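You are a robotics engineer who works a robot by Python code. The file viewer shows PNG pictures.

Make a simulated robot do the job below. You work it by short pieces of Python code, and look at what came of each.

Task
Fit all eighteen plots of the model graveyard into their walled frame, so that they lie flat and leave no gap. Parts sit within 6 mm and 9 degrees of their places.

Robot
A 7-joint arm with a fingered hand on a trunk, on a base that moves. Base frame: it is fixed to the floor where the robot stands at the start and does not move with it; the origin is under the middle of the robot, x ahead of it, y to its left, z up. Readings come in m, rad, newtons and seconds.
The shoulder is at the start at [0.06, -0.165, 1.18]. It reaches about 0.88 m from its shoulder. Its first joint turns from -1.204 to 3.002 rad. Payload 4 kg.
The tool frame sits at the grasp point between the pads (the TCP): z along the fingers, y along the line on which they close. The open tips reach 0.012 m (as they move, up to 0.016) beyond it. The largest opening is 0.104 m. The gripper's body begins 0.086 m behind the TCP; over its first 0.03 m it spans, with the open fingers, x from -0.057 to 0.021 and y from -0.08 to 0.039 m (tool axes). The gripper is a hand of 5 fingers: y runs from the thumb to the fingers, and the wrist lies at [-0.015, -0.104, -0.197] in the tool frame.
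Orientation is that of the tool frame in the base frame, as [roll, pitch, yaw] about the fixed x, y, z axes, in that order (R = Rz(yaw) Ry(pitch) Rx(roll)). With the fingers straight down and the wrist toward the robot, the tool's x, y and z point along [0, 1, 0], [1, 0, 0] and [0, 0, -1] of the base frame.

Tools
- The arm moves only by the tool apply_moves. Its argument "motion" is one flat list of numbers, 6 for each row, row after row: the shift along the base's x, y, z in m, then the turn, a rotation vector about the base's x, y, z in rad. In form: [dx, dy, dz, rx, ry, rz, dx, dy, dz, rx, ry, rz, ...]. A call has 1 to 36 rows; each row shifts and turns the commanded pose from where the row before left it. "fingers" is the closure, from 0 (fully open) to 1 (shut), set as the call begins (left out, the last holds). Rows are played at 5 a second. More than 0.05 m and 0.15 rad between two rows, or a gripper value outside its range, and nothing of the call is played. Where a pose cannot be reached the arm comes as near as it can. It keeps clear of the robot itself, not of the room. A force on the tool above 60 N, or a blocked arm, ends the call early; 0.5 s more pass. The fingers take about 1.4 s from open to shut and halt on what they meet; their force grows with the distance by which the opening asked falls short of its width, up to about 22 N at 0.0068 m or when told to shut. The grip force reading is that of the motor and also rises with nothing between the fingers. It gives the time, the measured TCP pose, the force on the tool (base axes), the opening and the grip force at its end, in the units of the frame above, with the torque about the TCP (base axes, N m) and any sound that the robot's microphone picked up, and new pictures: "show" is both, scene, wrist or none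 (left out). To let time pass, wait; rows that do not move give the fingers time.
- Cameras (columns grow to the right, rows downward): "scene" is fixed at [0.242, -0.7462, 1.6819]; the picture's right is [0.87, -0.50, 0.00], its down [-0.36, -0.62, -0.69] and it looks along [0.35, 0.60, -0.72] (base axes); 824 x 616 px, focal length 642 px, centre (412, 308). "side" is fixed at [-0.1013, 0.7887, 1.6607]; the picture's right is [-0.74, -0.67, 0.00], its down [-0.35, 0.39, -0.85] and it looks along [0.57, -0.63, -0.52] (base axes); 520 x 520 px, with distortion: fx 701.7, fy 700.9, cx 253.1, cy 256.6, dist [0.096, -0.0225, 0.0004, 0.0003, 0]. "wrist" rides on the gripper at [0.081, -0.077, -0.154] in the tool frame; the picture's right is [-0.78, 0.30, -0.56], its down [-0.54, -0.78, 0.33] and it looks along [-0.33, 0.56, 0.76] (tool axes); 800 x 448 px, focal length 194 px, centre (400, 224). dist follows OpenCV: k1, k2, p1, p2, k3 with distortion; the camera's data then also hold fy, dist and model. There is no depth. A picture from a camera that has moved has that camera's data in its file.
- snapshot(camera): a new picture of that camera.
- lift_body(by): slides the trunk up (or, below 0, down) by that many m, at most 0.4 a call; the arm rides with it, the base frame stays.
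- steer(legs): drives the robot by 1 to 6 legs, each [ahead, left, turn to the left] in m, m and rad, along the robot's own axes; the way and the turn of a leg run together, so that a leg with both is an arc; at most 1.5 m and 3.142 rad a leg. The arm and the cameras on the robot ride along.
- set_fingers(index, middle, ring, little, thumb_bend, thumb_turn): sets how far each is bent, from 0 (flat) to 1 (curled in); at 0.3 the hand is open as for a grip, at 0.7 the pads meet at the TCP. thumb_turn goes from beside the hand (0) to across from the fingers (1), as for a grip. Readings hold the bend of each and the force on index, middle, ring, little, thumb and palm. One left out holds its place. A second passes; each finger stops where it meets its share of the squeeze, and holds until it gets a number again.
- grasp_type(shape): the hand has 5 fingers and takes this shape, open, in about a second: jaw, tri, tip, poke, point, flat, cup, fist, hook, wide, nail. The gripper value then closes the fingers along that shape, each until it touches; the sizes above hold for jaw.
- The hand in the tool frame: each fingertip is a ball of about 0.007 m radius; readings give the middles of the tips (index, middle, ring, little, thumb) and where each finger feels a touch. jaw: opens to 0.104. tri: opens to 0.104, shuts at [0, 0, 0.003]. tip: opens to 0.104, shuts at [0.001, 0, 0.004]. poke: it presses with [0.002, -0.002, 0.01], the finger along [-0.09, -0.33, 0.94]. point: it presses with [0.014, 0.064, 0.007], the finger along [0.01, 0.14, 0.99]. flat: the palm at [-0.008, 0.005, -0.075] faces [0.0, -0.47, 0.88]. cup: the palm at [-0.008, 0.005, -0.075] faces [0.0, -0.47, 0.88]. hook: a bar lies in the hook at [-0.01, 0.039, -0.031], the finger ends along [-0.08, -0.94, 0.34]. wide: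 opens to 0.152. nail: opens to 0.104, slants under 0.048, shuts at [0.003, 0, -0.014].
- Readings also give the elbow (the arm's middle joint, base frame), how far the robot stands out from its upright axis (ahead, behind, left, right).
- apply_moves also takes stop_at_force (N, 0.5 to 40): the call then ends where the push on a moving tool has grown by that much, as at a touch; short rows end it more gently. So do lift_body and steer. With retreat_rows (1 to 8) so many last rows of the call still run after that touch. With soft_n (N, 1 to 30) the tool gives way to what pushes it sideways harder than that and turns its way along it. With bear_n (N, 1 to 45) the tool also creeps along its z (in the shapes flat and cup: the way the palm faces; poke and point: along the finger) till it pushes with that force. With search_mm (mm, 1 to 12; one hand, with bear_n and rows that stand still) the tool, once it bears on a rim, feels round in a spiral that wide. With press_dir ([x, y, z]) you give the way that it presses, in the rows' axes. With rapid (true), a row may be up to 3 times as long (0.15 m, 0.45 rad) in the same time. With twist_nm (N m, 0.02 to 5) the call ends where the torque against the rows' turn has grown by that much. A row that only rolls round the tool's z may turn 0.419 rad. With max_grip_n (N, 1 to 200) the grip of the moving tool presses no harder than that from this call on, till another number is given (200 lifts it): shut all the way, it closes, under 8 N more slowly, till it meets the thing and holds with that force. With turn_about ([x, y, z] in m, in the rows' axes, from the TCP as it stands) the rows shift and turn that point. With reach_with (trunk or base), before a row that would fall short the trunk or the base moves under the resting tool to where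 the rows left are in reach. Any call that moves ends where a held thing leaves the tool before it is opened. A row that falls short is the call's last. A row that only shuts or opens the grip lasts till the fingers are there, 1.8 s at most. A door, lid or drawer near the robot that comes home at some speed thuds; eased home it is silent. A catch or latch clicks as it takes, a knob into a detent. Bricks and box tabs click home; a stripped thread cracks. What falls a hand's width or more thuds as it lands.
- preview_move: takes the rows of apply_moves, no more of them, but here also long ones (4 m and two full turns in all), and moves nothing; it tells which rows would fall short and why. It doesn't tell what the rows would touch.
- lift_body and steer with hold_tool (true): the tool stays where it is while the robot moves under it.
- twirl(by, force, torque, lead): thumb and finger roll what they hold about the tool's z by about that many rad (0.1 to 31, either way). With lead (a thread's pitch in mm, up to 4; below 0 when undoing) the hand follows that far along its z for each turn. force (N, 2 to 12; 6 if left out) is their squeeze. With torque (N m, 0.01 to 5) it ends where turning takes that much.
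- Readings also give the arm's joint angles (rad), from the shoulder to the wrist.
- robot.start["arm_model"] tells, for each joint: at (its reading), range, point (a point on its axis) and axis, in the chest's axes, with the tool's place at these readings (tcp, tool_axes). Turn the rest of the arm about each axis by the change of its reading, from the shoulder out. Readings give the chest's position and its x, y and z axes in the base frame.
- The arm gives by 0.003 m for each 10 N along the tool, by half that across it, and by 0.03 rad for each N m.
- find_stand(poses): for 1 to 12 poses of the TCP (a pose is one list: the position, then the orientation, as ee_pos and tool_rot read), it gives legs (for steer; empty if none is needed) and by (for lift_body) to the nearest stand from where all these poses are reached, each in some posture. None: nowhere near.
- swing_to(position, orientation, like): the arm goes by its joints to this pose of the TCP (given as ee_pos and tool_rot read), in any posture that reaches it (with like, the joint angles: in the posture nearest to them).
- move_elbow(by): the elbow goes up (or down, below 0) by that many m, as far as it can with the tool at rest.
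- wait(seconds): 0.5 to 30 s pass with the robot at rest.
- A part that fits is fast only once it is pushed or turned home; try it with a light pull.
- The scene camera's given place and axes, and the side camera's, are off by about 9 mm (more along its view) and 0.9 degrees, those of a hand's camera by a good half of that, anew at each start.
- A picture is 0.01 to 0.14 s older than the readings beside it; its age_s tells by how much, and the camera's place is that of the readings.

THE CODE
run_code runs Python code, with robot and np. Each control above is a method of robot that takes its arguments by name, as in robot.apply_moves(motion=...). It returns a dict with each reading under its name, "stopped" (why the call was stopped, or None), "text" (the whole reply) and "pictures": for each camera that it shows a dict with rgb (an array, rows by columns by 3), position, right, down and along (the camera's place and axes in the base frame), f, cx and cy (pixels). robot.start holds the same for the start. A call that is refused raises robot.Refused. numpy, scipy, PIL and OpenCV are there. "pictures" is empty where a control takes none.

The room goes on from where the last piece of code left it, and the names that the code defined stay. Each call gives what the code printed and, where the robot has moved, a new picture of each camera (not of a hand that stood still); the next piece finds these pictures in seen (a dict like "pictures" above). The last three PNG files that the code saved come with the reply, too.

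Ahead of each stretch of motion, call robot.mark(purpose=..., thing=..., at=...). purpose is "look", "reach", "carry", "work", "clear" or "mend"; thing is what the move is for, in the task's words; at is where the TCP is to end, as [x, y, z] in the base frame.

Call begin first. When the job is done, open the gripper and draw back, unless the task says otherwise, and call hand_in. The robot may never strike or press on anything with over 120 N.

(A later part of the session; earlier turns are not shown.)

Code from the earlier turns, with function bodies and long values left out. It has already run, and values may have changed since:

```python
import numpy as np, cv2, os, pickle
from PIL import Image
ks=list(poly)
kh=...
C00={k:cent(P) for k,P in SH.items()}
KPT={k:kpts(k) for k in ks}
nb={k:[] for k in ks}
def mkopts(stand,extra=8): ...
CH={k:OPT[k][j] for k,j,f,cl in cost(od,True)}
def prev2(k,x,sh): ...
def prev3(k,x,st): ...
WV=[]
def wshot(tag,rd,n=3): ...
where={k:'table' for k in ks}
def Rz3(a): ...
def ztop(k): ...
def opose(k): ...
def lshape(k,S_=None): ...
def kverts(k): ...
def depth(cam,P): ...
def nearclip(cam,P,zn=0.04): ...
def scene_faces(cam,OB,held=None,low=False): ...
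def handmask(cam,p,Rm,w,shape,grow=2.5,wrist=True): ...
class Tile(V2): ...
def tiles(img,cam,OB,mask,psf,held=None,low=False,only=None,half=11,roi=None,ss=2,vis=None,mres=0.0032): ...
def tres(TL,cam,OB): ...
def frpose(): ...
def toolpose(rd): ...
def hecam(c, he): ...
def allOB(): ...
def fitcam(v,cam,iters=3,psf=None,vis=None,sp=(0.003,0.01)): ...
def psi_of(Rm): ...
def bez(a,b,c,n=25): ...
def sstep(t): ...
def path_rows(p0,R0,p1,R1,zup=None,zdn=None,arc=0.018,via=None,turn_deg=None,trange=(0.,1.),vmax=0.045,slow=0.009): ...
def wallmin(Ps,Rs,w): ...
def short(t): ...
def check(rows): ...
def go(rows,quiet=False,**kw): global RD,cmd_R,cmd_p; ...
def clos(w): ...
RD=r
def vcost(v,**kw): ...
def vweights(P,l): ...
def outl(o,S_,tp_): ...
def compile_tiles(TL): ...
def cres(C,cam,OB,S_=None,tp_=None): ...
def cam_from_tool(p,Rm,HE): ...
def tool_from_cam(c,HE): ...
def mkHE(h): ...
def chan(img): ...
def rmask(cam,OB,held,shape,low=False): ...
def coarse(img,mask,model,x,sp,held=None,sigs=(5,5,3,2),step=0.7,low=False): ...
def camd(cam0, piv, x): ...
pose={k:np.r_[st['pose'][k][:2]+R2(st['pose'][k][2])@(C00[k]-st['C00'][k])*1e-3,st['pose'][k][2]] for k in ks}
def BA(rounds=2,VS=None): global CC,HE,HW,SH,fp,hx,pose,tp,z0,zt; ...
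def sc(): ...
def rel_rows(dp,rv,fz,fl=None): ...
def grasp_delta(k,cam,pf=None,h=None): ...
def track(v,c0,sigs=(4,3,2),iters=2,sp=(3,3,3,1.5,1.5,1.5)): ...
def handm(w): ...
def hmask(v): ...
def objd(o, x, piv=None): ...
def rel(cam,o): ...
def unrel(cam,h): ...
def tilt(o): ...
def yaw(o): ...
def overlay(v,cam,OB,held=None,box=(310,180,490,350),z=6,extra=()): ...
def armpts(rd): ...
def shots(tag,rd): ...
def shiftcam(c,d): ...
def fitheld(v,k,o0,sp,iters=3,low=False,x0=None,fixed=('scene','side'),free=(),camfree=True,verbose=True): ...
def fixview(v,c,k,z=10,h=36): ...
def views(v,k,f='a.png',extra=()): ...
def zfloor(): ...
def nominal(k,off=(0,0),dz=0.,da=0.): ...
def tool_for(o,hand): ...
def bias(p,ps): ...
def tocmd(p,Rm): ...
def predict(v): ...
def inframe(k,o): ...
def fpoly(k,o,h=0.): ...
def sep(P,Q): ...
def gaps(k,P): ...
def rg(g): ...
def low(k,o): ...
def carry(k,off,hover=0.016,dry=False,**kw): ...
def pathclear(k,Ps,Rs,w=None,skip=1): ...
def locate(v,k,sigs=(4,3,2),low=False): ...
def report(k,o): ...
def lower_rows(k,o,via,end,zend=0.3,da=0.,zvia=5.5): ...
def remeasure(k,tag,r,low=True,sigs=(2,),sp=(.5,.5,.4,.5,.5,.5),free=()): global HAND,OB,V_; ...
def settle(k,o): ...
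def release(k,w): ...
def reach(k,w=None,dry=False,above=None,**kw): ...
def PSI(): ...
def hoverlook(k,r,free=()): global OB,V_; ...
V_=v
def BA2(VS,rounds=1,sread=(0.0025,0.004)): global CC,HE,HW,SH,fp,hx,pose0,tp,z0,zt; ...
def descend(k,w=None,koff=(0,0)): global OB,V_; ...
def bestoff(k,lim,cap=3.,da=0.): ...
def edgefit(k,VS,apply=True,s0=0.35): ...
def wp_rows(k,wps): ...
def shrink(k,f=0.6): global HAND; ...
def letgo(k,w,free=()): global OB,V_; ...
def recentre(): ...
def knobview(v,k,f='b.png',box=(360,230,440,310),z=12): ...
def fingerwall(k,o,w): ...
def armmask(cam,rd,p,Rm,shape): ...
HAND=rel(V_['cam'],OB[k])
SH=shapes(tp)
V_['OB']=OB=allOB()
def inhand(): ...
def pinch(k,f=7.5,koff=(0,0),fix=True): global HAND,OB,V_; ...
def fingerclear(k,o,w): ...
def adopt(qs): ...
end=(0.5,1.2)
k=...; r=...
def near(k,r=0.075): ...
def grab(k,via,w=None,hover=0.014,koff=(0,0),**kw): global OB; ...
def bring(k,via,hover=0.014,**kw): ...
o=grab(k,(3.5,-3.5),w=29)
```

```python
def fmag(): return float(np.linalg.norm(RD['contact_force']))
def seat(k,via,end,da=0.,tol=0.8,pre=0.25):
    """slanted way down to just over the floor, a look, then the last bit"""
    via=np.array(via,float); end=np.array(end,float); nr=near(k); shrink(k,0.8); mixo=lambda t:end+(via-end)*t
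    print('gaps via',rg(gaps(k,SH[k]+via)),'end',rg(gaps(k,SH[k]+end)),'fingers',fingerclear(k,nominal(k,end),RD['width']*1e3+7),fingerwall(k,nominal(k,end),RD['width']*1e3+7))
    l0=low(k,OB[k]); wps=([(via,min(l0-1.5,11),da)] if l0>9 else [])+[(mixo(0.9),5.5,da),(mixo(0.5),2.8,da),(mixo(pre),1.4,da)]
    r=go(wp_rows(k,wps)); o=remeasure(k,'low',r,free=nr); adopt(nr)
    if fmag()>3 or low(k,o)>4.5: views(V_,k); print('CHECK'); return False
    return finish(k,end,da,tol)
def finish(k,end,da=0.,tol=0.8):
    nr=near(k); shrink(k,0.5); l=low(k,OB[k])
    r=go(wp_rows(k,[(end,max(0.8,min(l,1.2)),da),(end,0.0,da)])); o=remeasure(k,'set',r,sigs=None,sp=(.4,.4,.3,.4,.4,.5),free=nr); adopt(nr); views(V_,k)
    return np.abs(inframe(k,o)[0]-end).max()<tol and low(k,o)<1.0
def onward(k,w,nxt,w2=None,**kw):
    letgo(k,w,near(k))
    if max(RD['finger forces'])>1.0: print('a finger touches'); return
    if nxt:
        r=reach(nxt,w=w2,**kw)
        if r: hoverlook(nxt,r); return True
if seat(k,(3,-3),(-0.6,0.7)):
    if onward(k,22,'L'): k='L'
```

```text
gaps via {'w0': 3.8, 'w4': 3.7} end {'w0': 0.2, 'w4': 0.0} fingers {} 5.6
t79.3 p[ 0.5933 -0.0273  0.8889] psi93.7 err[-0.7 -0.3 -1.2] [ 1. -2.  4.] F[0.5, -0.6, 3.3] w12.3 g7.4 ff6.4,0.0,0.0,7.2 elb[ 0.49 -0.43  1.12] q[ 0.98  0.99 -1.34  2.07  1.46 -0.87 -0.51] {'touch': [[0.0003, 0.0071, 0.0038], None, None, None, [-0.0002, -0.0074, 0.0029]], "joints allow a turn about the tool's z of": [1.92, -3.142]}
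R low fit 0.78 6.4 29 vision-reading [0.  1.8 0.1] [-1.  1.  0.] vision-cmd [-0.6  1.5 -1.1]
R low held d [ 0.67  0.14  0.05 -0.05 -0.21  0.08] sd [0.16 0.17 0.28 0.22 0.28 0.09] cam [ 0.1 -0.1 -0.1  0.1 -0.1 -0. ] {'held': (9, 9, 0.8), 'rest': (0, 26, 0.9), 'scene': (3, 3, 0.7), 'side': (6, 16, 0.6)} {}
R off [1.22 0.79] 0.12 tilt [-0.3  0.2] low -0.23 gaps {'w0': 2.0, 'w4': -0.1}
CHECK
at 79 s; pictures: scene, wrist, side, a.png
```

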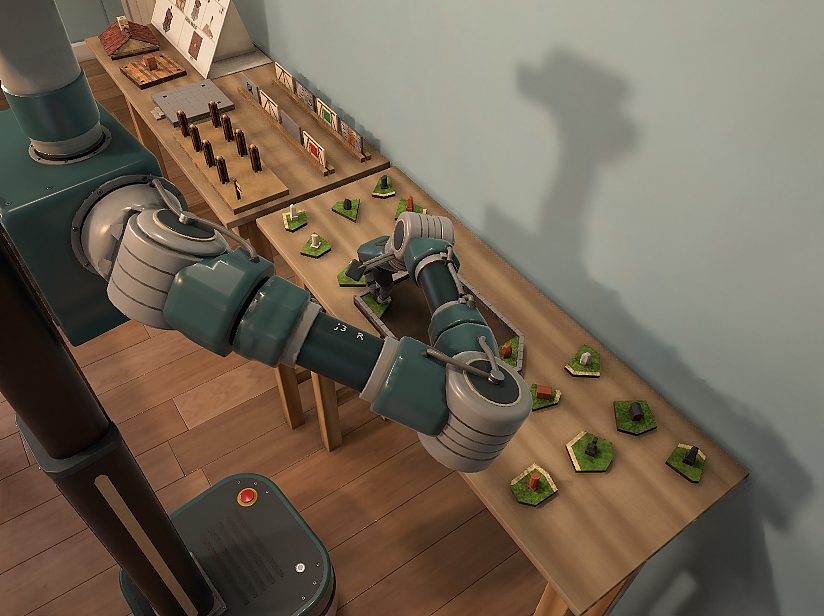

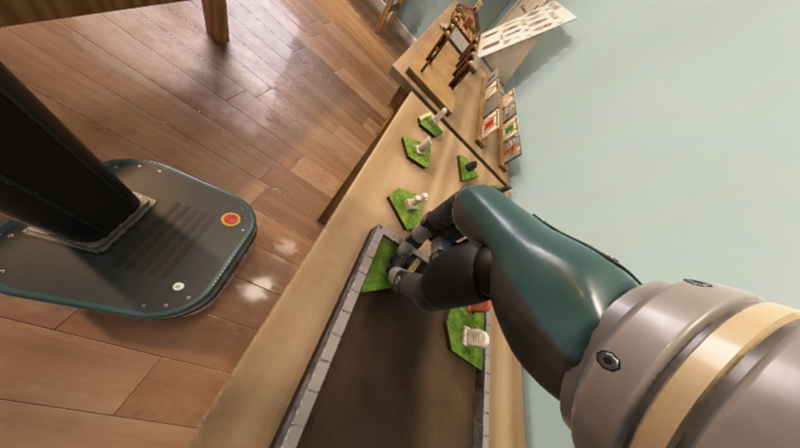

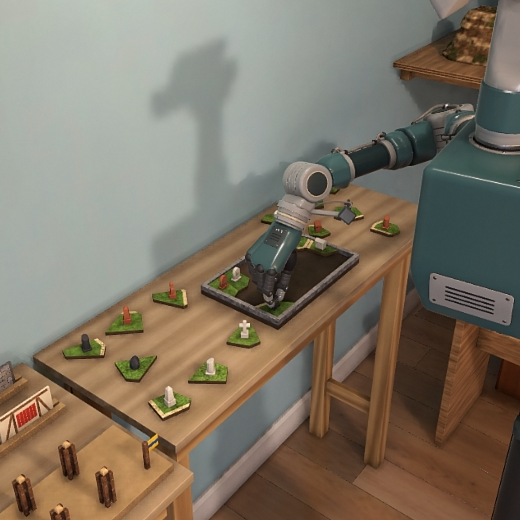

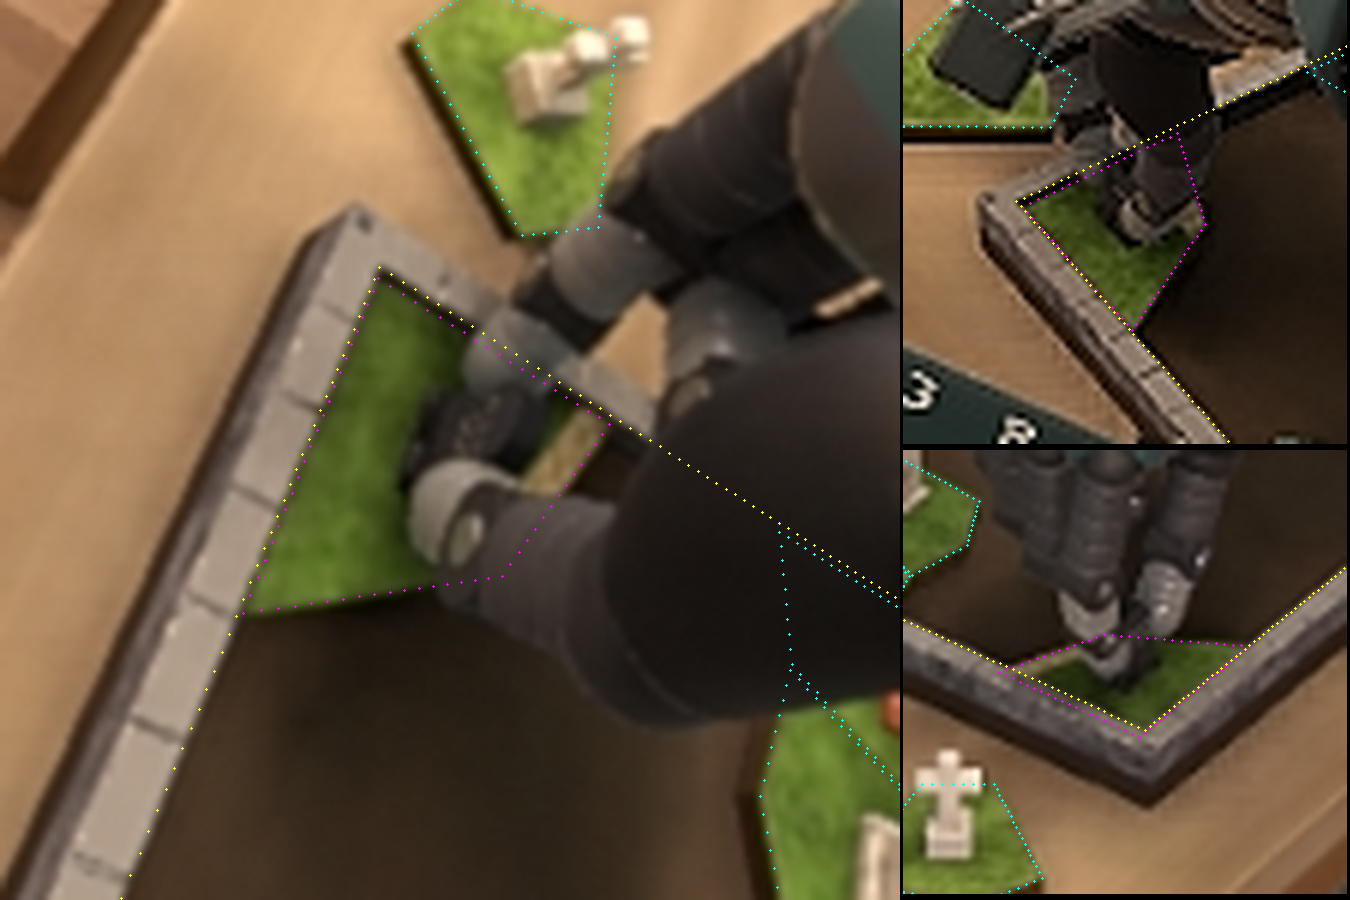

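```python
import glob,re,os
print(os.getcwd())
fs=sorted(glob.glob('lib*.py'),key=lambda s:int(re.findall(r'\d+',s)[0]) if re.findall(r'\d+',s) else 0)
print([(f,os.path.getsize(f)) for f in fs])
def src(name):
    out=None
    for f in fs:
        t=open(f).read()
        m=list(re.finditer(r'^def '+name+r'\(.*?(?=^\S)',t+'\n#',flags=re.S|re.M))
        if m: out=(f,m[-1].group(0))
    return out
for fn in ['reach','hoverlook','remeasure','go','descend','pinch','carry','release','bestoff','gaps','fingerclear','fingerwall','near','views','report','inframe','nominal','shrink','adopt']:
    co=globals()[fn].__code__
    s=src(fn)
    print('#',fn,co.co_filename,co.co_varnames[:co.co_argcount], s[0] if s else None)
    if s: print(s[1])
```

```text
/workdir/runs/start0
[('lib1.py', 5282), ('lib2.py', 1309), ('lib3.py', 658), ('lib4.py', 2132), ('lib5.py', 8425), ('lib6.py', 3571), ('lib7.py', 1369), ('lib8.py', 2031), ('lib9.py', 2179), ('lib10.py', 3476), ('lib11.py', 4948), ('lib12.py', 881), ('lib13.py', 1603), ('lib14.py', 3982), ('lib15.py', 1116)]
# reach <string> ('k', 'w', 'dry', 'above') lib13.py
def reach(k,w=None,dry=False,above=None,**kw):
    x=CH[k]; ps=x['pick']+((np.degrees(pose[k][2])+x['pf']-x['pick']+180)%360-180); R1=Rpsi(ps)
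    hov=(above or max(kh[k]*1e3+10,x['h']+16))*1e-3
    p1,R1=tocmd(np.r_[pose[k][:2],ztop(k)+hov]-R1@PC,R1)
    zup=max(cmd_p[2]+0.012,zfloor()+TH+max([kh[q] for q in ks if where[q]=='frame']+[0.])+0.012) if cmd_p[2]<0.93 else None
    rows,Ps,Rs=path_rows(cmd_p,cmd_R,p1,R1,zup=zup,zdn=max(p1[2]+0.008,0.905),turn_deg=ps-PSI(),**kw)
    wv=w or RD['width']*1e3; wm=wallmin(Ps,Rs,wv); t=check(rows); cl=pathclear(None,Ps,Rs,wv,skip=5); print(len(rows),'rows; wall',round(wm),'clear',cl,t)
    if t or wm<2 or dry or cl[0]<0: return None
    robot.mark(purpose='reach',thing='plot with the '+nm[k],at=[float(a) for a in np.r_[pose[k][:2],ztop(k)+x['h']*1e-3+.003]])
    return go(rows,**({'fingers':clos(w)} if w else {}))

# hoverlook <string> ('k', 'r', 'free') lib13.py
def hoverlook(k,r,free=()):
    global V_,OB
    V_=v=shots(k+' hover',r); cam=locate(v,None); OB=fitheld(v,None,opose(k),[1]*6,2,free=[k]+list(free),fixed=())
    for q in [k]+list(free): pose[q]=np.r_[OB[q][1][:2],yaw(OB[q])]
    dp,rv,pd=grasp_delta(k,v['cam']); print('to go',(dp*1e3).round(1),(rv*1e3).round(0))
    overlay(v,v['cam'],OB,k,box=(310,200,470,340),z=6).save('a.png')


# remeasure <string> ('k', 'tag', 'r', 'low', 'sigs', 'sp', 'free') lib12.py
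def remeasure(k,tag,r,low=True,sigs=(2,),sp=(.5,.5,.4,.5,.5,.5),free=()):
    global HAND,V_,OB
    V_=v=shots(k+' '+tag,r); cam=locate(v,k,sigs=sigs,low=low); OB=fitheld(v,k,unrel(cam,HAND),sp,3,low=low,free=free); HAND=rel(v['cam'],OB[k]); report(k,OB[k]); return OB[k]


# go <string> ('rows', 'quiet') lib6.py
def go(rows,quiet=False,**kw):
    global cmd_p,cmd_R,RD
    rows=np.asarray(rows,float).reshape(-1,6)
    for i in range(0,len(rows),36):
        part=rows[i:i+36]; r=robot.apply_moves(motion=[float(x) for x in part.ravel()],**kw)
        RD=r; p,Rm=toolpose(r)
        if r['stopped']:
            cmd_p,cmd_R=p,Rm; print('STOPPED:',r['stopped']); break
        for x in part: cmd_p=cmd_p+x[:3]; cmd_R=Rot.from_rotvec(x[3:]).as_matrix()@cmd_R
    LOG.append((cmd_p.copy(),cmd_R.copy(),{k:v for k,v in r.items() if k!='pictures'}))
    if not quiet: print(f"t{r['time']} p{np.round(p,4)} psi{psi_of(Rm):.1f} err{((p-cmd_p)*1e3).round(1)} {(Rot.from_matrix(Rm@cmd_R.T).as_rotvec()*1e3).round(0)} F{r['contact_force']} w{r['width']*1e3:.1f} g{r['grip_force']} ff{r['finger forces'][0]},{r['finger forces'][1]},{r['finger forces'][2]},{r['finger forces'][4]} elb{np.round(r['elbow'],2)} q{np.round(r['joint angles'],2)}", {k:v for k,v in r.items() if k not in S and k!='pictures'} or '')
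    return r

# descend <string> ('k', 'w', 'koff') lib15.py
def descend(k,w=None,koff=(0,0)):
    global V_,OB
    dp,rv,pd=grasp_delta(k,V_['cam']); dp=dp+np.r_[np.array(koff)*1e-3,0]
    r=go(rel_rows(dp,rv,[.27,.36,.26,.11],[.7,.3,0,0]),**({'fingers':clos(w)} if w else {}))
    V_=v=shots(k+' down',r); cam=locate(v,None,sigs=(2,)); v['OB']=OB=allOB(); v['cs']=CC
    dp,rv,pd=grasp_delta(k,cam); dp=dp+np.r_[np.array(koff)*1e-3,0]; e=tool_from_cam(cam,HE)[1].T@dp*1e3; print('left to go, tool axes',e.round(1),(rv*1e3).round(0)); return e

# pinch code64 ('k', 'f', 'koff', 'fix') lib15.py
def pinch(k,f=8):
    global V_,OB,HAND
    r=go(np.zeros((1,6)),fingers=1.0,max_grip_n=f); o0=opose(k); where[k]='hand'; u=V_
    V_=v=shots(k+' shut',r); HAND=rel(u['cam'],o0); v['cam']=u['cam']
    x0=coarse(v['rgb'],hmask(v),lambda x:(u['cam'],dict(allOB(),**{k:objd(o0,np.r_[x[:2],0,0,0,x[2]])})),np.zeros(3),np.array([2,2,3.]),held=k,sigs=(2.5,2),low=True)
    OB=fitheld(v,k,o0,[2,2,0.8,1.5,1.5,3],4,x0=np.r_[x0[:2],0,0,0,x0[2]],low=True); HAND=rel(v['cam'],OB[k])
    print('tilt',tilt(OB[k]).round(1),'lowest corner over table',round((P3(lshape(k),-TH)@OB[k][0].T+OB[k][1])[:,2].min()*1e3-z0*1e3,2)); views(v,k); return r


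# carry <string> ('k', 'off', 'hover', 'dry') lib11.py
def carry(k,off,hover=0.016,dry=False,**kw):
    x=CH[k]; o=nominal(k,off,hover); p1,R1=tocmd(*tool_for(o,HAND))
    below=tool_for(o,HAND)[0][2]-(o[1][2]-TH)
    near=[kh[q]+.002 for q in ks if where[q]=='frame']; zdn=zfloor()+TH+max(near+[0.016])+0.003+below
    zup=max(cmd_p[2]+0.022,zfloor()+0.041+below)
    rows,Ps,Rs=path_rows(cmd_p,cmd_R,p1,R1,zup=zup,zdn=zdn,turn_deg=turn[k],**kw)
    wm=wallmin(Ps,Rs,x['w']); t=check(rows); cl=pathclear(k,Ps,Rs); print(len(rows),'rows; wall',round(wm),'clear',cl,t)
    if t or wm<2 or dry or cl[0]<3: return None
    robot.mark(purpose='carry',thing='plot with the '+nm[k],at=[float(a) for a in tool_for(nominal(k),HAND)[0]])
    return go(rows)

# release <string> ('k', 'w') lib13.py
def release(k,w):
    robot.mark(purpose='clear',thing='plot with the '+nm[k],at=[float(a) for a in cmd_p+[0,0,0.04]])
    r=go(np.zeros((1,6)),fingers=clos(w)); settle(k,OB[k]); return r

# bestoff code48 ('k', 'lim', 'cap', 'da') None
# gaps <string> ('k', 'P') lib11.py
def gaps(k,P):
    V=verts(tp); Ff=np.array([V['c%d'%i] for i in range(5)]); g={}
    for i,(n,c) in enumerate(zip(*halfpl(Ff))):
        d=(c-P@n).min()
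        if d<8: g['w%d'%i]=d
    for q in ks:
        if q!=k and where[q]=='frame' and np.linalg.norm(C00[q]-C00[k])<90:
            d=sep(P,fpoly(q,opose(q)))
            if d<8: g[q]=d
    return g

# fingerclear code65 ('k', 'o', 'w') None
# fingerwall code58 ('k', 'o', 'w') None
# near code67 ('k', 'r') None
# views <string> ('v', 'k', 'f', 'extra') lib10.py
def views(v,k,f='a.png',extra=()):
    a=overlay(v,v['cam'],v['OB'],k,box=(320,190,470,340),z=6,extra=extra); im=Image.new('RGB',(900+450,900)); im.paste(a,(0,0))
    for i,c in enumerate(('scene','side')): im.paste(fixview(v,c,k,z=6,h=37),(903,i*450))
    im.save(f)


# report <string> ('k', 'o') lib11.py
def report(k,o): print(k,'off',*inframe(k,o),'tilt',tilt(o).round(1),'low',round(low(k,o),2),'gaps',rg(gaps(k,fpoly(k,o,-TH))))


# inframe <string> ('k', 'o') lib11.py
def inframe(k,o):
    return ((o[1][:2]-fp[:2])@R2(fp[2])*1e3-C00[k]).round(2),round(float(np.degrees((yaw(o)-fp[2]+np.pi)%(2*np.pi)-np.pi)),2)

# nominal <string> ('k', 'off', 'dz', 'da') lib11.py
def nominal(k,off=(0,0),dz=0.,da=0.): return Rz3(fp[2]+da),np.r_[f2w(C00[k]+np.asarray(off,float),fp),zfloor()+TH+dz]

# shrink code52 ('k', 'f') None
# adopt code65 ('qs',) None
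at 79 s; pictures: none, as the robot has not moved
```

```python
print(finish('R',(-0.6,0.7)))
```

```text
t80.1 p[ 0.5927 -0.028   0.8886] psi93.7 err[ 0.5 -0.7 -1.6] [-1. -5.  6.] F[0.9, 1.4, 1.9] w12.2 g7.9 ff7.2,0.1,0.0,6.4 elb[ 0.49 -0.43  1.13] q[ 1.    1.   -1.37  2.08  1.46 -0.86 -0.5 ] {'touch': [[0.0002, 0.0086, 0.0047], None, None, None, [0.0, -0.0065, 0.0019]], "joints allow a turn about the tool's z of": [1.92, -3.142]}
R set fit 0.94 6.7 30 vision-reading [-1.2  1.7  0.7] [-1.  1.  0.] vision-cmd [-0.7  1.  -0.9]
R set held d [ 0.16  0.04  0.01 -0.15 -0.54 -0.04] sd [0.19 0.17 0.23 0.22 0.26 0.08] cam [ 0.  -0.1 -0.1  0.2 -0.2  0. ] {'held': (10, 10, 0.8), 'rest': (0, 26, 1.1), 'scene': (4, 4, 0.7), 'side': (5, 16, 0.6)} {}
R off [-0.59  0.27] 0.03 tilt [-1.2  0.4] low -0.27 gaps {'w0': 0.3, 'w4': 0.5}
True
at 80 s; pictures: scene, wrist, side, a.png
```

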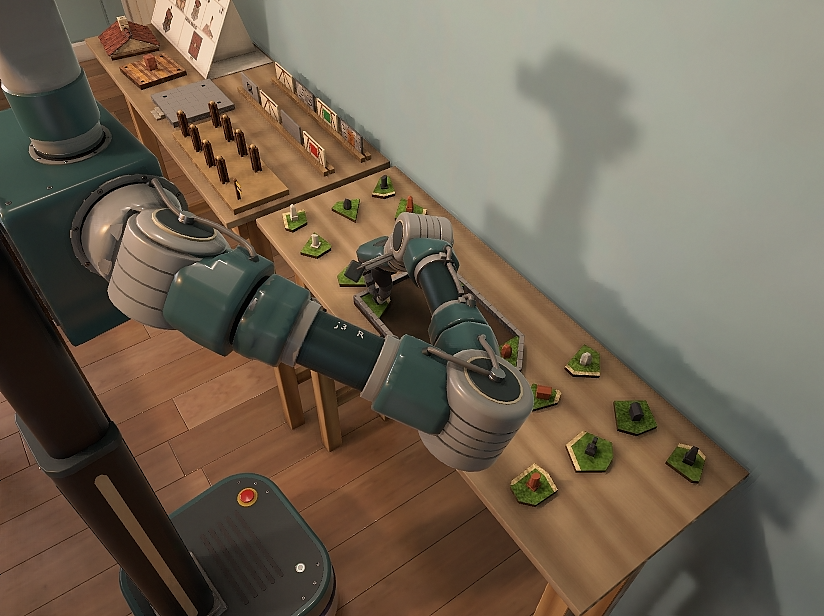

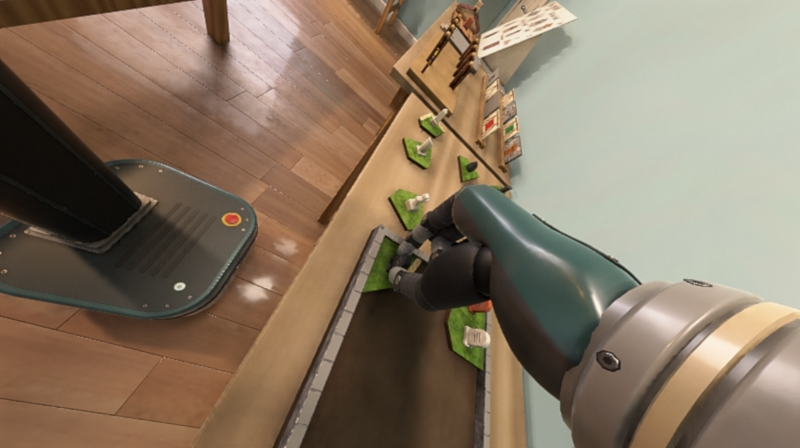

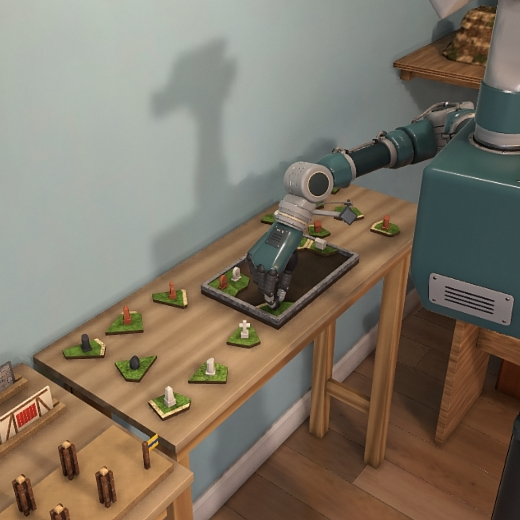

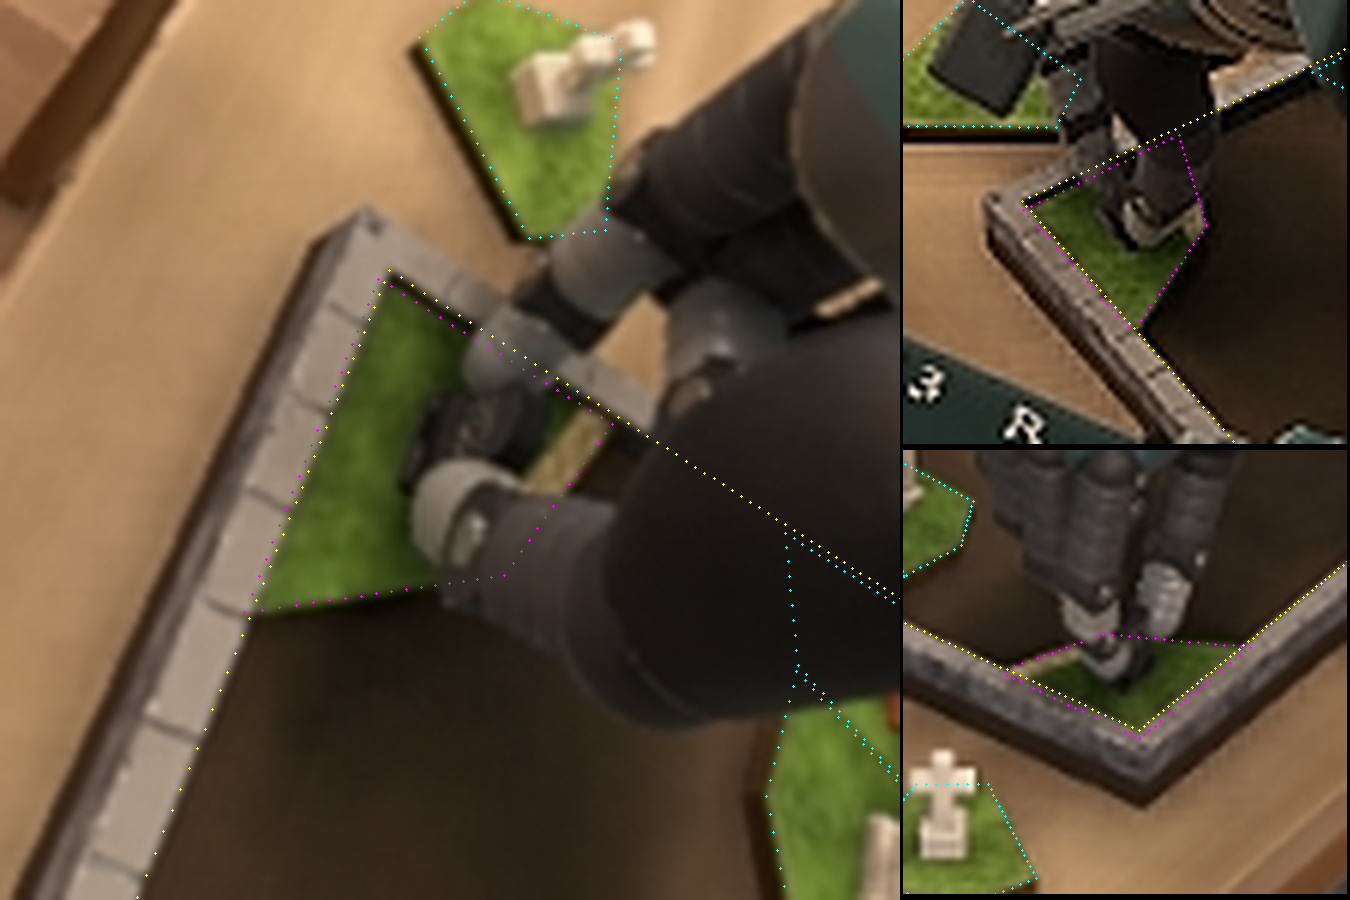

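```python
print(fingerclear('R',OB['R'],22),fingerwall('R',OB['R'],22), CH['L'])
ok=onward('R',22,'L'); k='L'; print(ok)
```

```text
{} 5.3 {'pf': 0, 'pick': np.float64(-58.24495456761316), 'w': 6.2, 'h': 27, 'pen': np.float64(0.558746288855577), 'cl': {'D': np.float64(36.96819463203163), 'F': np.float64(37.27407748969827), 'K': np.float64(36.84632606726134), 'M': np.float64(34.263387609858626), 'R': np.float64(30.185787042433354)}, 'wc': np.float64(105.81893311214566), 'd': (np.float64(0.4198820436129631), np.float64(0.3351995720706946))}
t81.6 p[ 0.5911 -0.029   0.8893] psi93.7 err[-1.1 -1.7 -0.9] [-1. -3.  6.] F[-0.7, -0.1, -0.4] w22.2 g0.0 ff0.0,0.0,0.0,0.0 elb[ 0.49 -0.43  1.13] q[ 1.    1.   -1.37  2.08  1.46 -0.86 -0.5 ] {'mean force': [0.61, 0.18, 0.4], "joints allow a turn about the tool's z of": [1.92, -3.142]}
R open fit 0.88 6.3 37 vision-reading [-0.2  2.2 -0.6] [ 0. -1.  1.] vision-cmd [-1.3  0.5 -1.5]
R open held d [0. 0. 0. 0. 0. 0.] sd [1. 1. 1. 1. 1. 1.] cam [ 0.1  0.1 -0.1 -0.1  0.  -0. ] {'rest': (0, 34, 0.9), 'scene': (0, 1, 0.5), 'side': (0, 16, 0.6)} {'R': [0.1, 0.1, -0.2]}
R off [-0.33  0.28] -0.33 tilt [0. 0.] low 0.0 gaps {'w0': 0.2, 'w4': 0.3}
22 rows; wall 106 clear (10.8, 'R') 
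t87.4 p[ 0.722  -0.4355  0.9111] psi-57.9 err[-1.9  0.8 -0.3] [1. 6. 5.] F[0.6, -0.4, 0.6] w22.3 g0.0 ff0.0,0.0,0.0,0.0 elb[ 0.39 -0.51  1.2 ] q[ 0.87  1.44 -1.18  1.85  0.74 -1.39  1.77] {"joints allow a turn about the tool's z of": [1.745, -1.047]}
L hover fit 1.31 5.8 52 vision-reading [-0.3 -1.1 -1. ] [ 4. -1. -2.] vision-cmd [-2.3 -0.3 -1.2]
L hover held d [0. 0. 0. 0. 0. 0.] sd [1. 1. 1. 1. 1. 1.] cam [-0.   0.   0.  -0.1  0.1 -0. ] {'rest': (0, 52, 1.3)} {'L': [-0.4, 0.0, -0.0]}
to go [  1.3  -0.8 -19.9] [-4. -4. -4.]
True
at 87 s; pictures: scene, wrist, side, b.png, a.png
```

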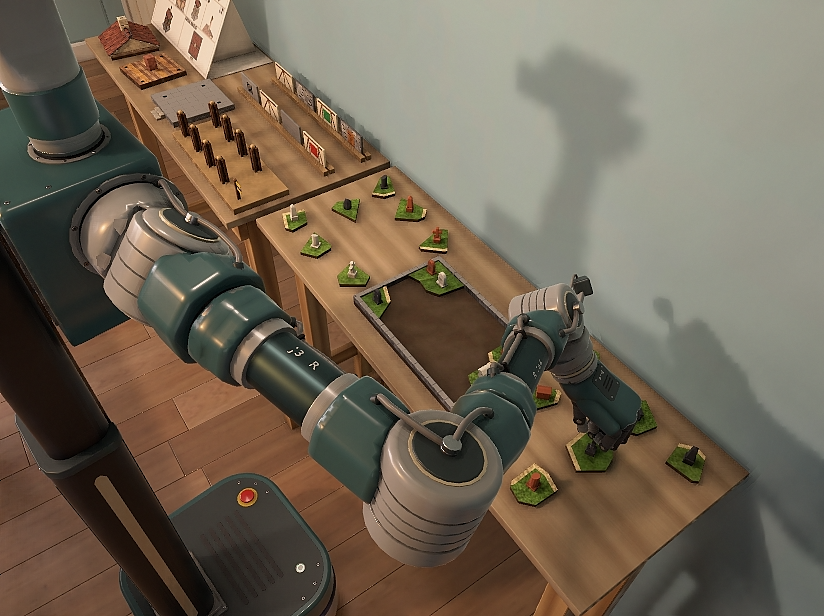

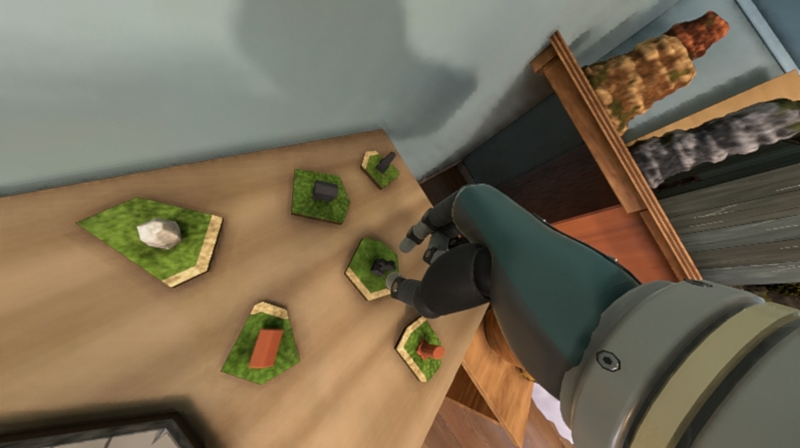

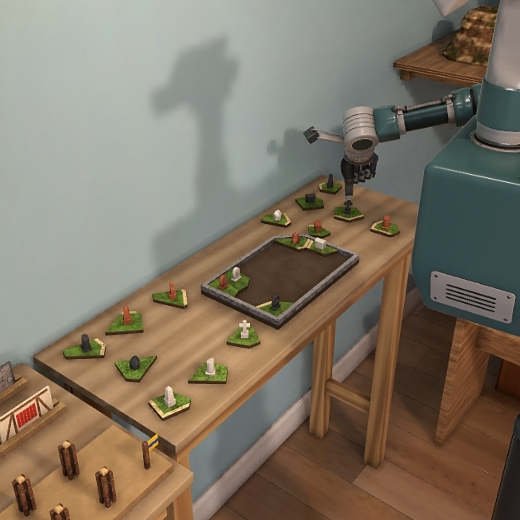

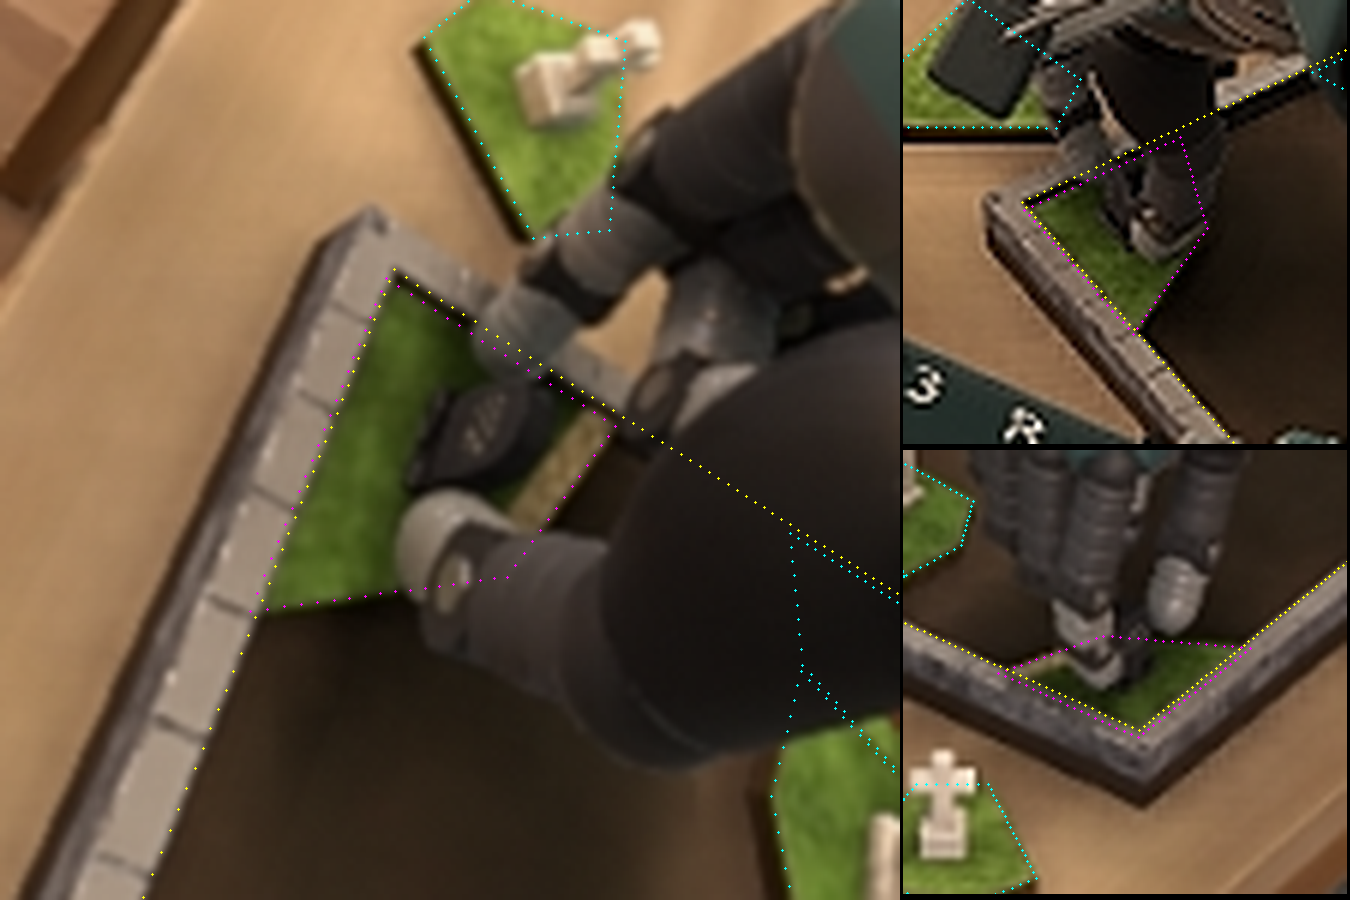

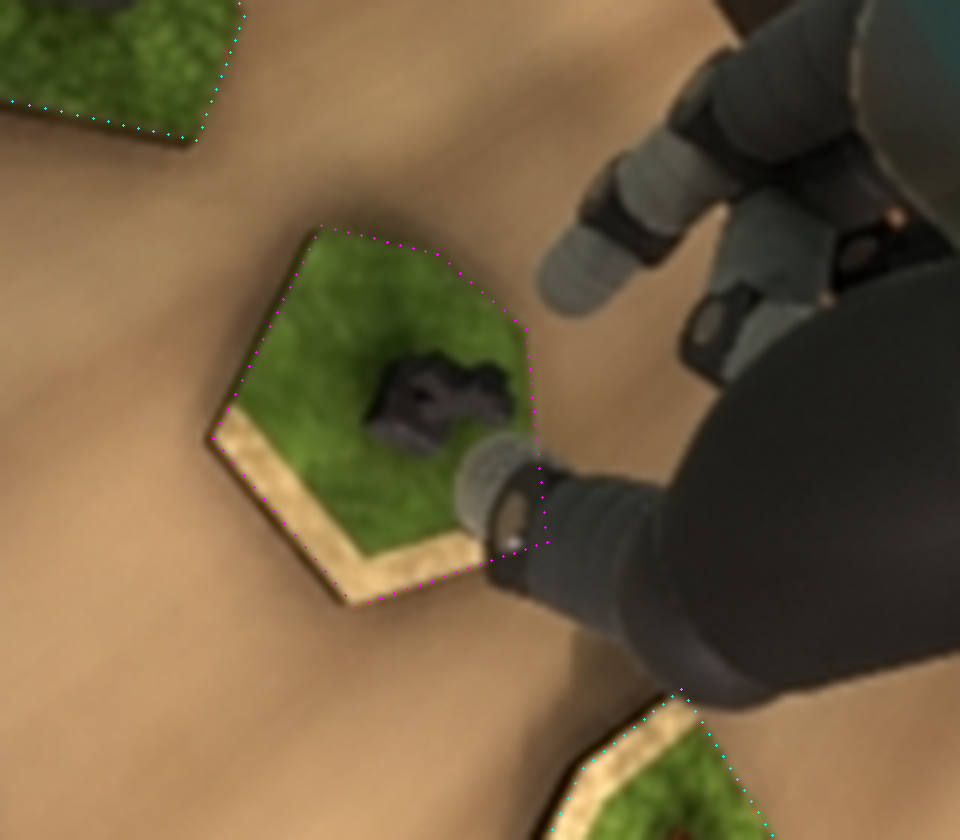

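```python
print(src('knobview')[1] if src('knobview') else None)
print(src('edgefit')[1] if src('edgefit') else None)
V_['OB']=OB; knobview(V_,k,'c.png')
for lim in (3,5,8): print(lim,bestoff(k,lim))
for off in [(0,0),(0,1),(0,0.5),(0,-4),(-1,-5),(0,-8)]: print(off,rg(gaps(k,SH[k]+np.array(off))))
print(SH[k].round(1),C00[k])
```

```text
None
None
3 ((-0.75, -2.75), {'w4': 3.5, 'D': 3.8, 'M': 1.8, 'R': 1.8})
5 ((-1.25, -4.75), {'w4': 5.5, 'D': 4.9, 'M': 2.0, 'R': 2.1})
8 ((-2.0, -7.5), {'D': 6.5, 'M': 2.4, 'R': 2.4})
(0, 0) {'w4': 0.7, 'D': 2.2, 'M': 1.5, 'R': 1.5}
(0, 1) {'w4': -0.3, 'D': 1.8, 'M': 1.6, 'R': 1.1}
(0, 0.5) {'w4': 0.2, 'D': 2.0, 'M': 1.5, 'R': 1.3}
(0, -4) {'w4': 4.7, 'D': 3.5, 'M': 0.9, 'R': 2.9}
(-1, -5) {'w4': 5.7, 'D': 4.8, 'M': 1.8, 'R': 2.4}
(0, -8) {'D': 4.8, 'M': 0.3, 'R': 4.4}
[[101.1  -0.7]
 [ 56.3  -0.7]
 [ 42.3 -37.1]
 [ 69.  -70.1]
 [105.9 -49.7]
 [109.6 -25. ]] [ 77.30110361 -31.11306652]
at 87 s; pictures: c.png
```

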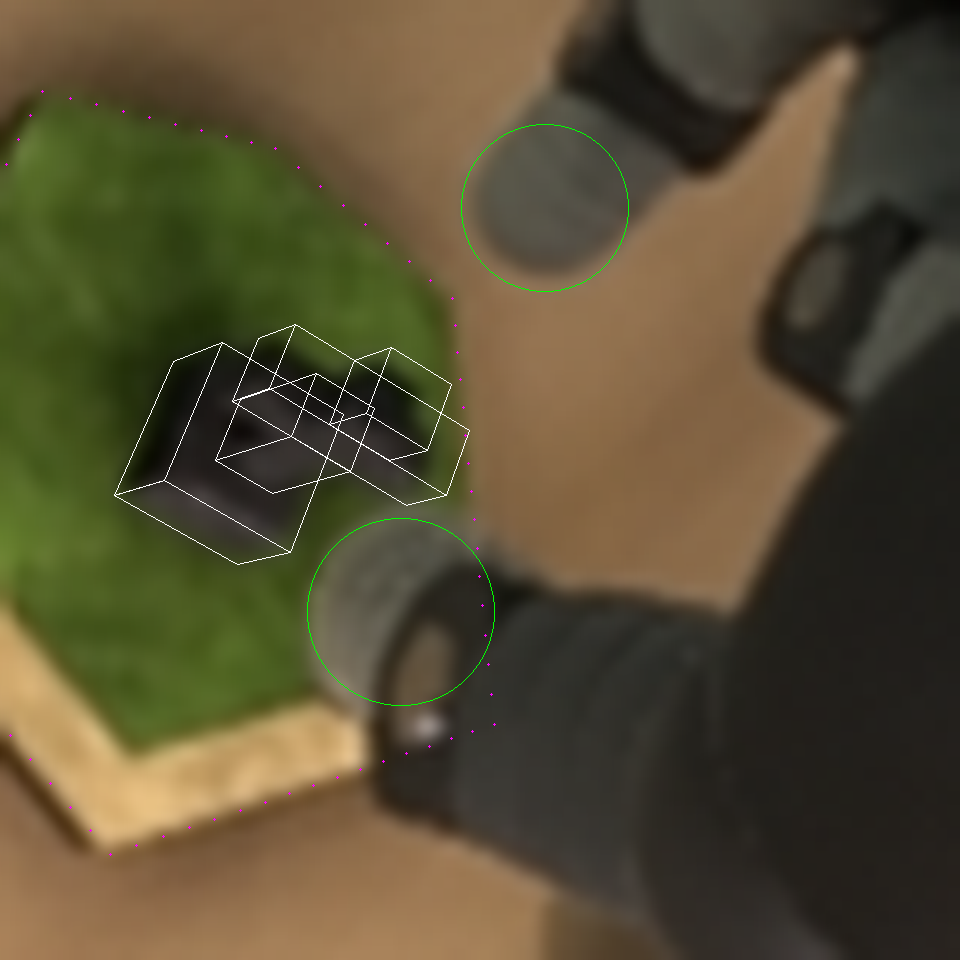

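```python
for f in fs:
    t=open(f).read()
    for m in re.finditer(r'^def (\w+)\((.*?)\):',t,flags=re.M): print(f[3:-3]+':'+m.group(1)+'('+m.group(2)+')',end='; ')
print()
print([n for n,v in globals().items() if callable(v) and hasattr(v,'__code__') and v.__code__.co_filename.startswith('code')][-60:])
print(kh)
def crop(rgb,box,z,g=1.0):
    a=np.asarray(rgb)[box[1]:box[3],box[0]:box[2]].astype(float)/255
    a=(np.clip(a**g,0,1)*255).astype(np.uint8)
    return Image.fromarray(a).resize(((box[2]-box[0])*z,(box[3]-box[1])*z),Image.BICUBIC)
im=Image.new('RGB',(1500,900))
im.paste(crop(V_['rgb'],(360,245,405,290),20,0.5),(0,0))
im.paste(crop(seen['side']['rgb'],(333,185,363,230),20,0.6),(900,0))
im.save('a.png')
```

```text
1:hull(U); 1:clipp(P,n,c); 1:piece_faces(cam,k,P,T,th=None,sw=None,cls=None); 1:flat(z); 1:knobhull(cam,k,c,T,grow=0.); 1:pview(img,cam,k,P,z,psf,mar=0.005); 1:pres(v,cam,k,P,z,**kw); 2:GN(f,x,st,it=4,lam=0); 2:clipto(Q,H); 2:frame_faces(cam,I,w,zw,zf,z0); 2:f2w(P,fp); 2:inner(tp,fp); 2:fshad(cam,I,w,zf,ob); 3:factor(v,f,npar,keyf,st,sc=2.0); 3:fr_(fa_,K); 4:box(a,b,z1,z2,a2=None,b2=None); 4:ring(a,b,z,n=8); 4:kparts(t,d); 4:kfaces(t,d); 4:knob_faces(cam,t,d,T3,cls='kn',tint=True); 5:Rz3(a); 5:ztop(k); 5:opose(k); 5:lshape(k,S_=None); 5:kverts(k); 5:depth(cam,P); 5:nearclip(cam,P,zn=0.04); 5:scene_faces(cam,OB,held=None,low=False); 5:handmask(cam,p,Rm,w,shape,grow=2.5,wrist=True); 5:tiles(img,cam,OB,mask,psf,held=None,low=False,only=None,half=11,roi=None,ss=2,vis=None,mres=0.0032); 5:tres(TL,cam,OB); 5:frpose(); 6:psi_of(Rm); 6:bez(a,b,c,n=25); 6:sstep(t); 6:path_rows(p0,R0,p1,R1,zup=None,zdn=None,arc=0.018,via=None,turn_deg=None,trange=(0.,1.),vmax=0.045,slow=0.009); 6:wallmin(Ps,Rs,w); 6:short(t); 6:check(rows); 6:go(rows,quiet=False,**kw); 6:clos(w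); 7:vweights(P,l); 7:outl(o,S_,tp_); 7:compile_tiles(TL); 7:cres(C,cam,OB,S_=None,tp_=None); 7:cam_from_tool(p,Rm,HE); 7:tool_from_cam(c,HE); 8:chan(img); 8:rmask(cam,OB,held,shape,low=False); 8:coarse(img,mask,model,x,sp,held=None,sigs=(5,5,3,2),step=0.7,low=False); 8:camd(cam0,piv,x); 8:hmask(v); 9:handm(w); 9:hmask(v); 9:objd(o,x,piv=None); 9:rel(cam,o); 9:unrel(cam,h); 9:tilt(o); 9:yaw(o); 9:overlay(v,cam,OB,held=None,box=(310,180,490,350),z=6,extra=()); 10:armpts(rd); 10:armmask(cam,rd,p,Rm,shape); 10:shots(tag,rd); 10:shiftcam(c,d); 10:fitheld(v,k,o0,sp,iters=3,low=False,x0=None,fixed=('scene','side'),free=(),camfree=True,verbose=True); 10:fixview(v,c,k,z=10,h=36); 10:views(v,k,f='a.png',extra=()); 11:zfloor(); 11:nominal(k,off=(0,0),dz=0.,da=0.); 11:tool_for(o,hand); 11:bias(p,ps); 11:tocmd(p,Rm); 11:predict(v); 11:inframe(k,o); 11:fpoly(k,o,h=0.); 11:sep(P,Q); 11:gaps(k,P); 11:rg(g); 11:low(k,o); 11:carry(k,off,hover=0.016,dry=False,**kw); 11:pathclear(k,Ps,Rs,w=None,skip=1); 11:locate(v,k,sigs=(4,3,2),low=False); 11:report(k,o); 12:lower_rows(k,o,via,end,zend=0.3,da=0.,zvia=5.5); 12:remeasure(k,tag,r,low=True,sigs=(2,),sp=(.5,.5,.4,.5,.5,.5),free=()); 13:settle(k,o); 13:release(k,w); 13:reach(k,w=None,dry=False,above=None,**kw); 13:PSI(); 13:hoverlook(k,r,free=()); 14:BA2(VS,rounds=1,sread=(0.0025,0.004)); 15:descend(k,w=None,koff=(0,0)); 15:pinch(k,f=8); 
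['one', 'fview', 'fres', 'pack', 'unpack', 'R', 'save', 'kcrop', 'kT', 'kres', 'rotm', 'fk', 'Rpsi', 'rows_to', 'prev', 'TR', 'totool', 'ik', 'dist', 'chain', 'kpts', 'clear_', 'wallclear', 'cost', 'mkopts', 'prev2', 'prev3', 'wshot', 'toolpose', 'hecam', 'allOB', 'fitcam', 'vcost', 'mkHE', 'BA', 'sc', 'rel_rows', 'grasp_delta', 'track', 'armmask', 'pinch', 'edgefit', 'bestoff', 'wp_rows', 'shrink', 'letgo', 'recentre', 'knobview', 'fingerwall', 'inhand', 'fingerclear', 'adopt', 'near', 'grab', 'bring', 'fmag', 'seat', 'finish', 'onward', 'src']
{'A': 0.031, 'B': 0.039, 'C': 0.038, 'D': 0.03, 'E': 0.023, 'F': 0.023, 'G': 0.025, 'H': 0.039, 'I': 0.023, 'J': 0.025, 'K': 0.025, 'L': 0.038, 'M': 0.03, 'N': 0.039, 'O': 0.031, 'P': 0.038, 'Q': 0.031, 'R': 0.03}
at 87 s; pictures: a.png
```

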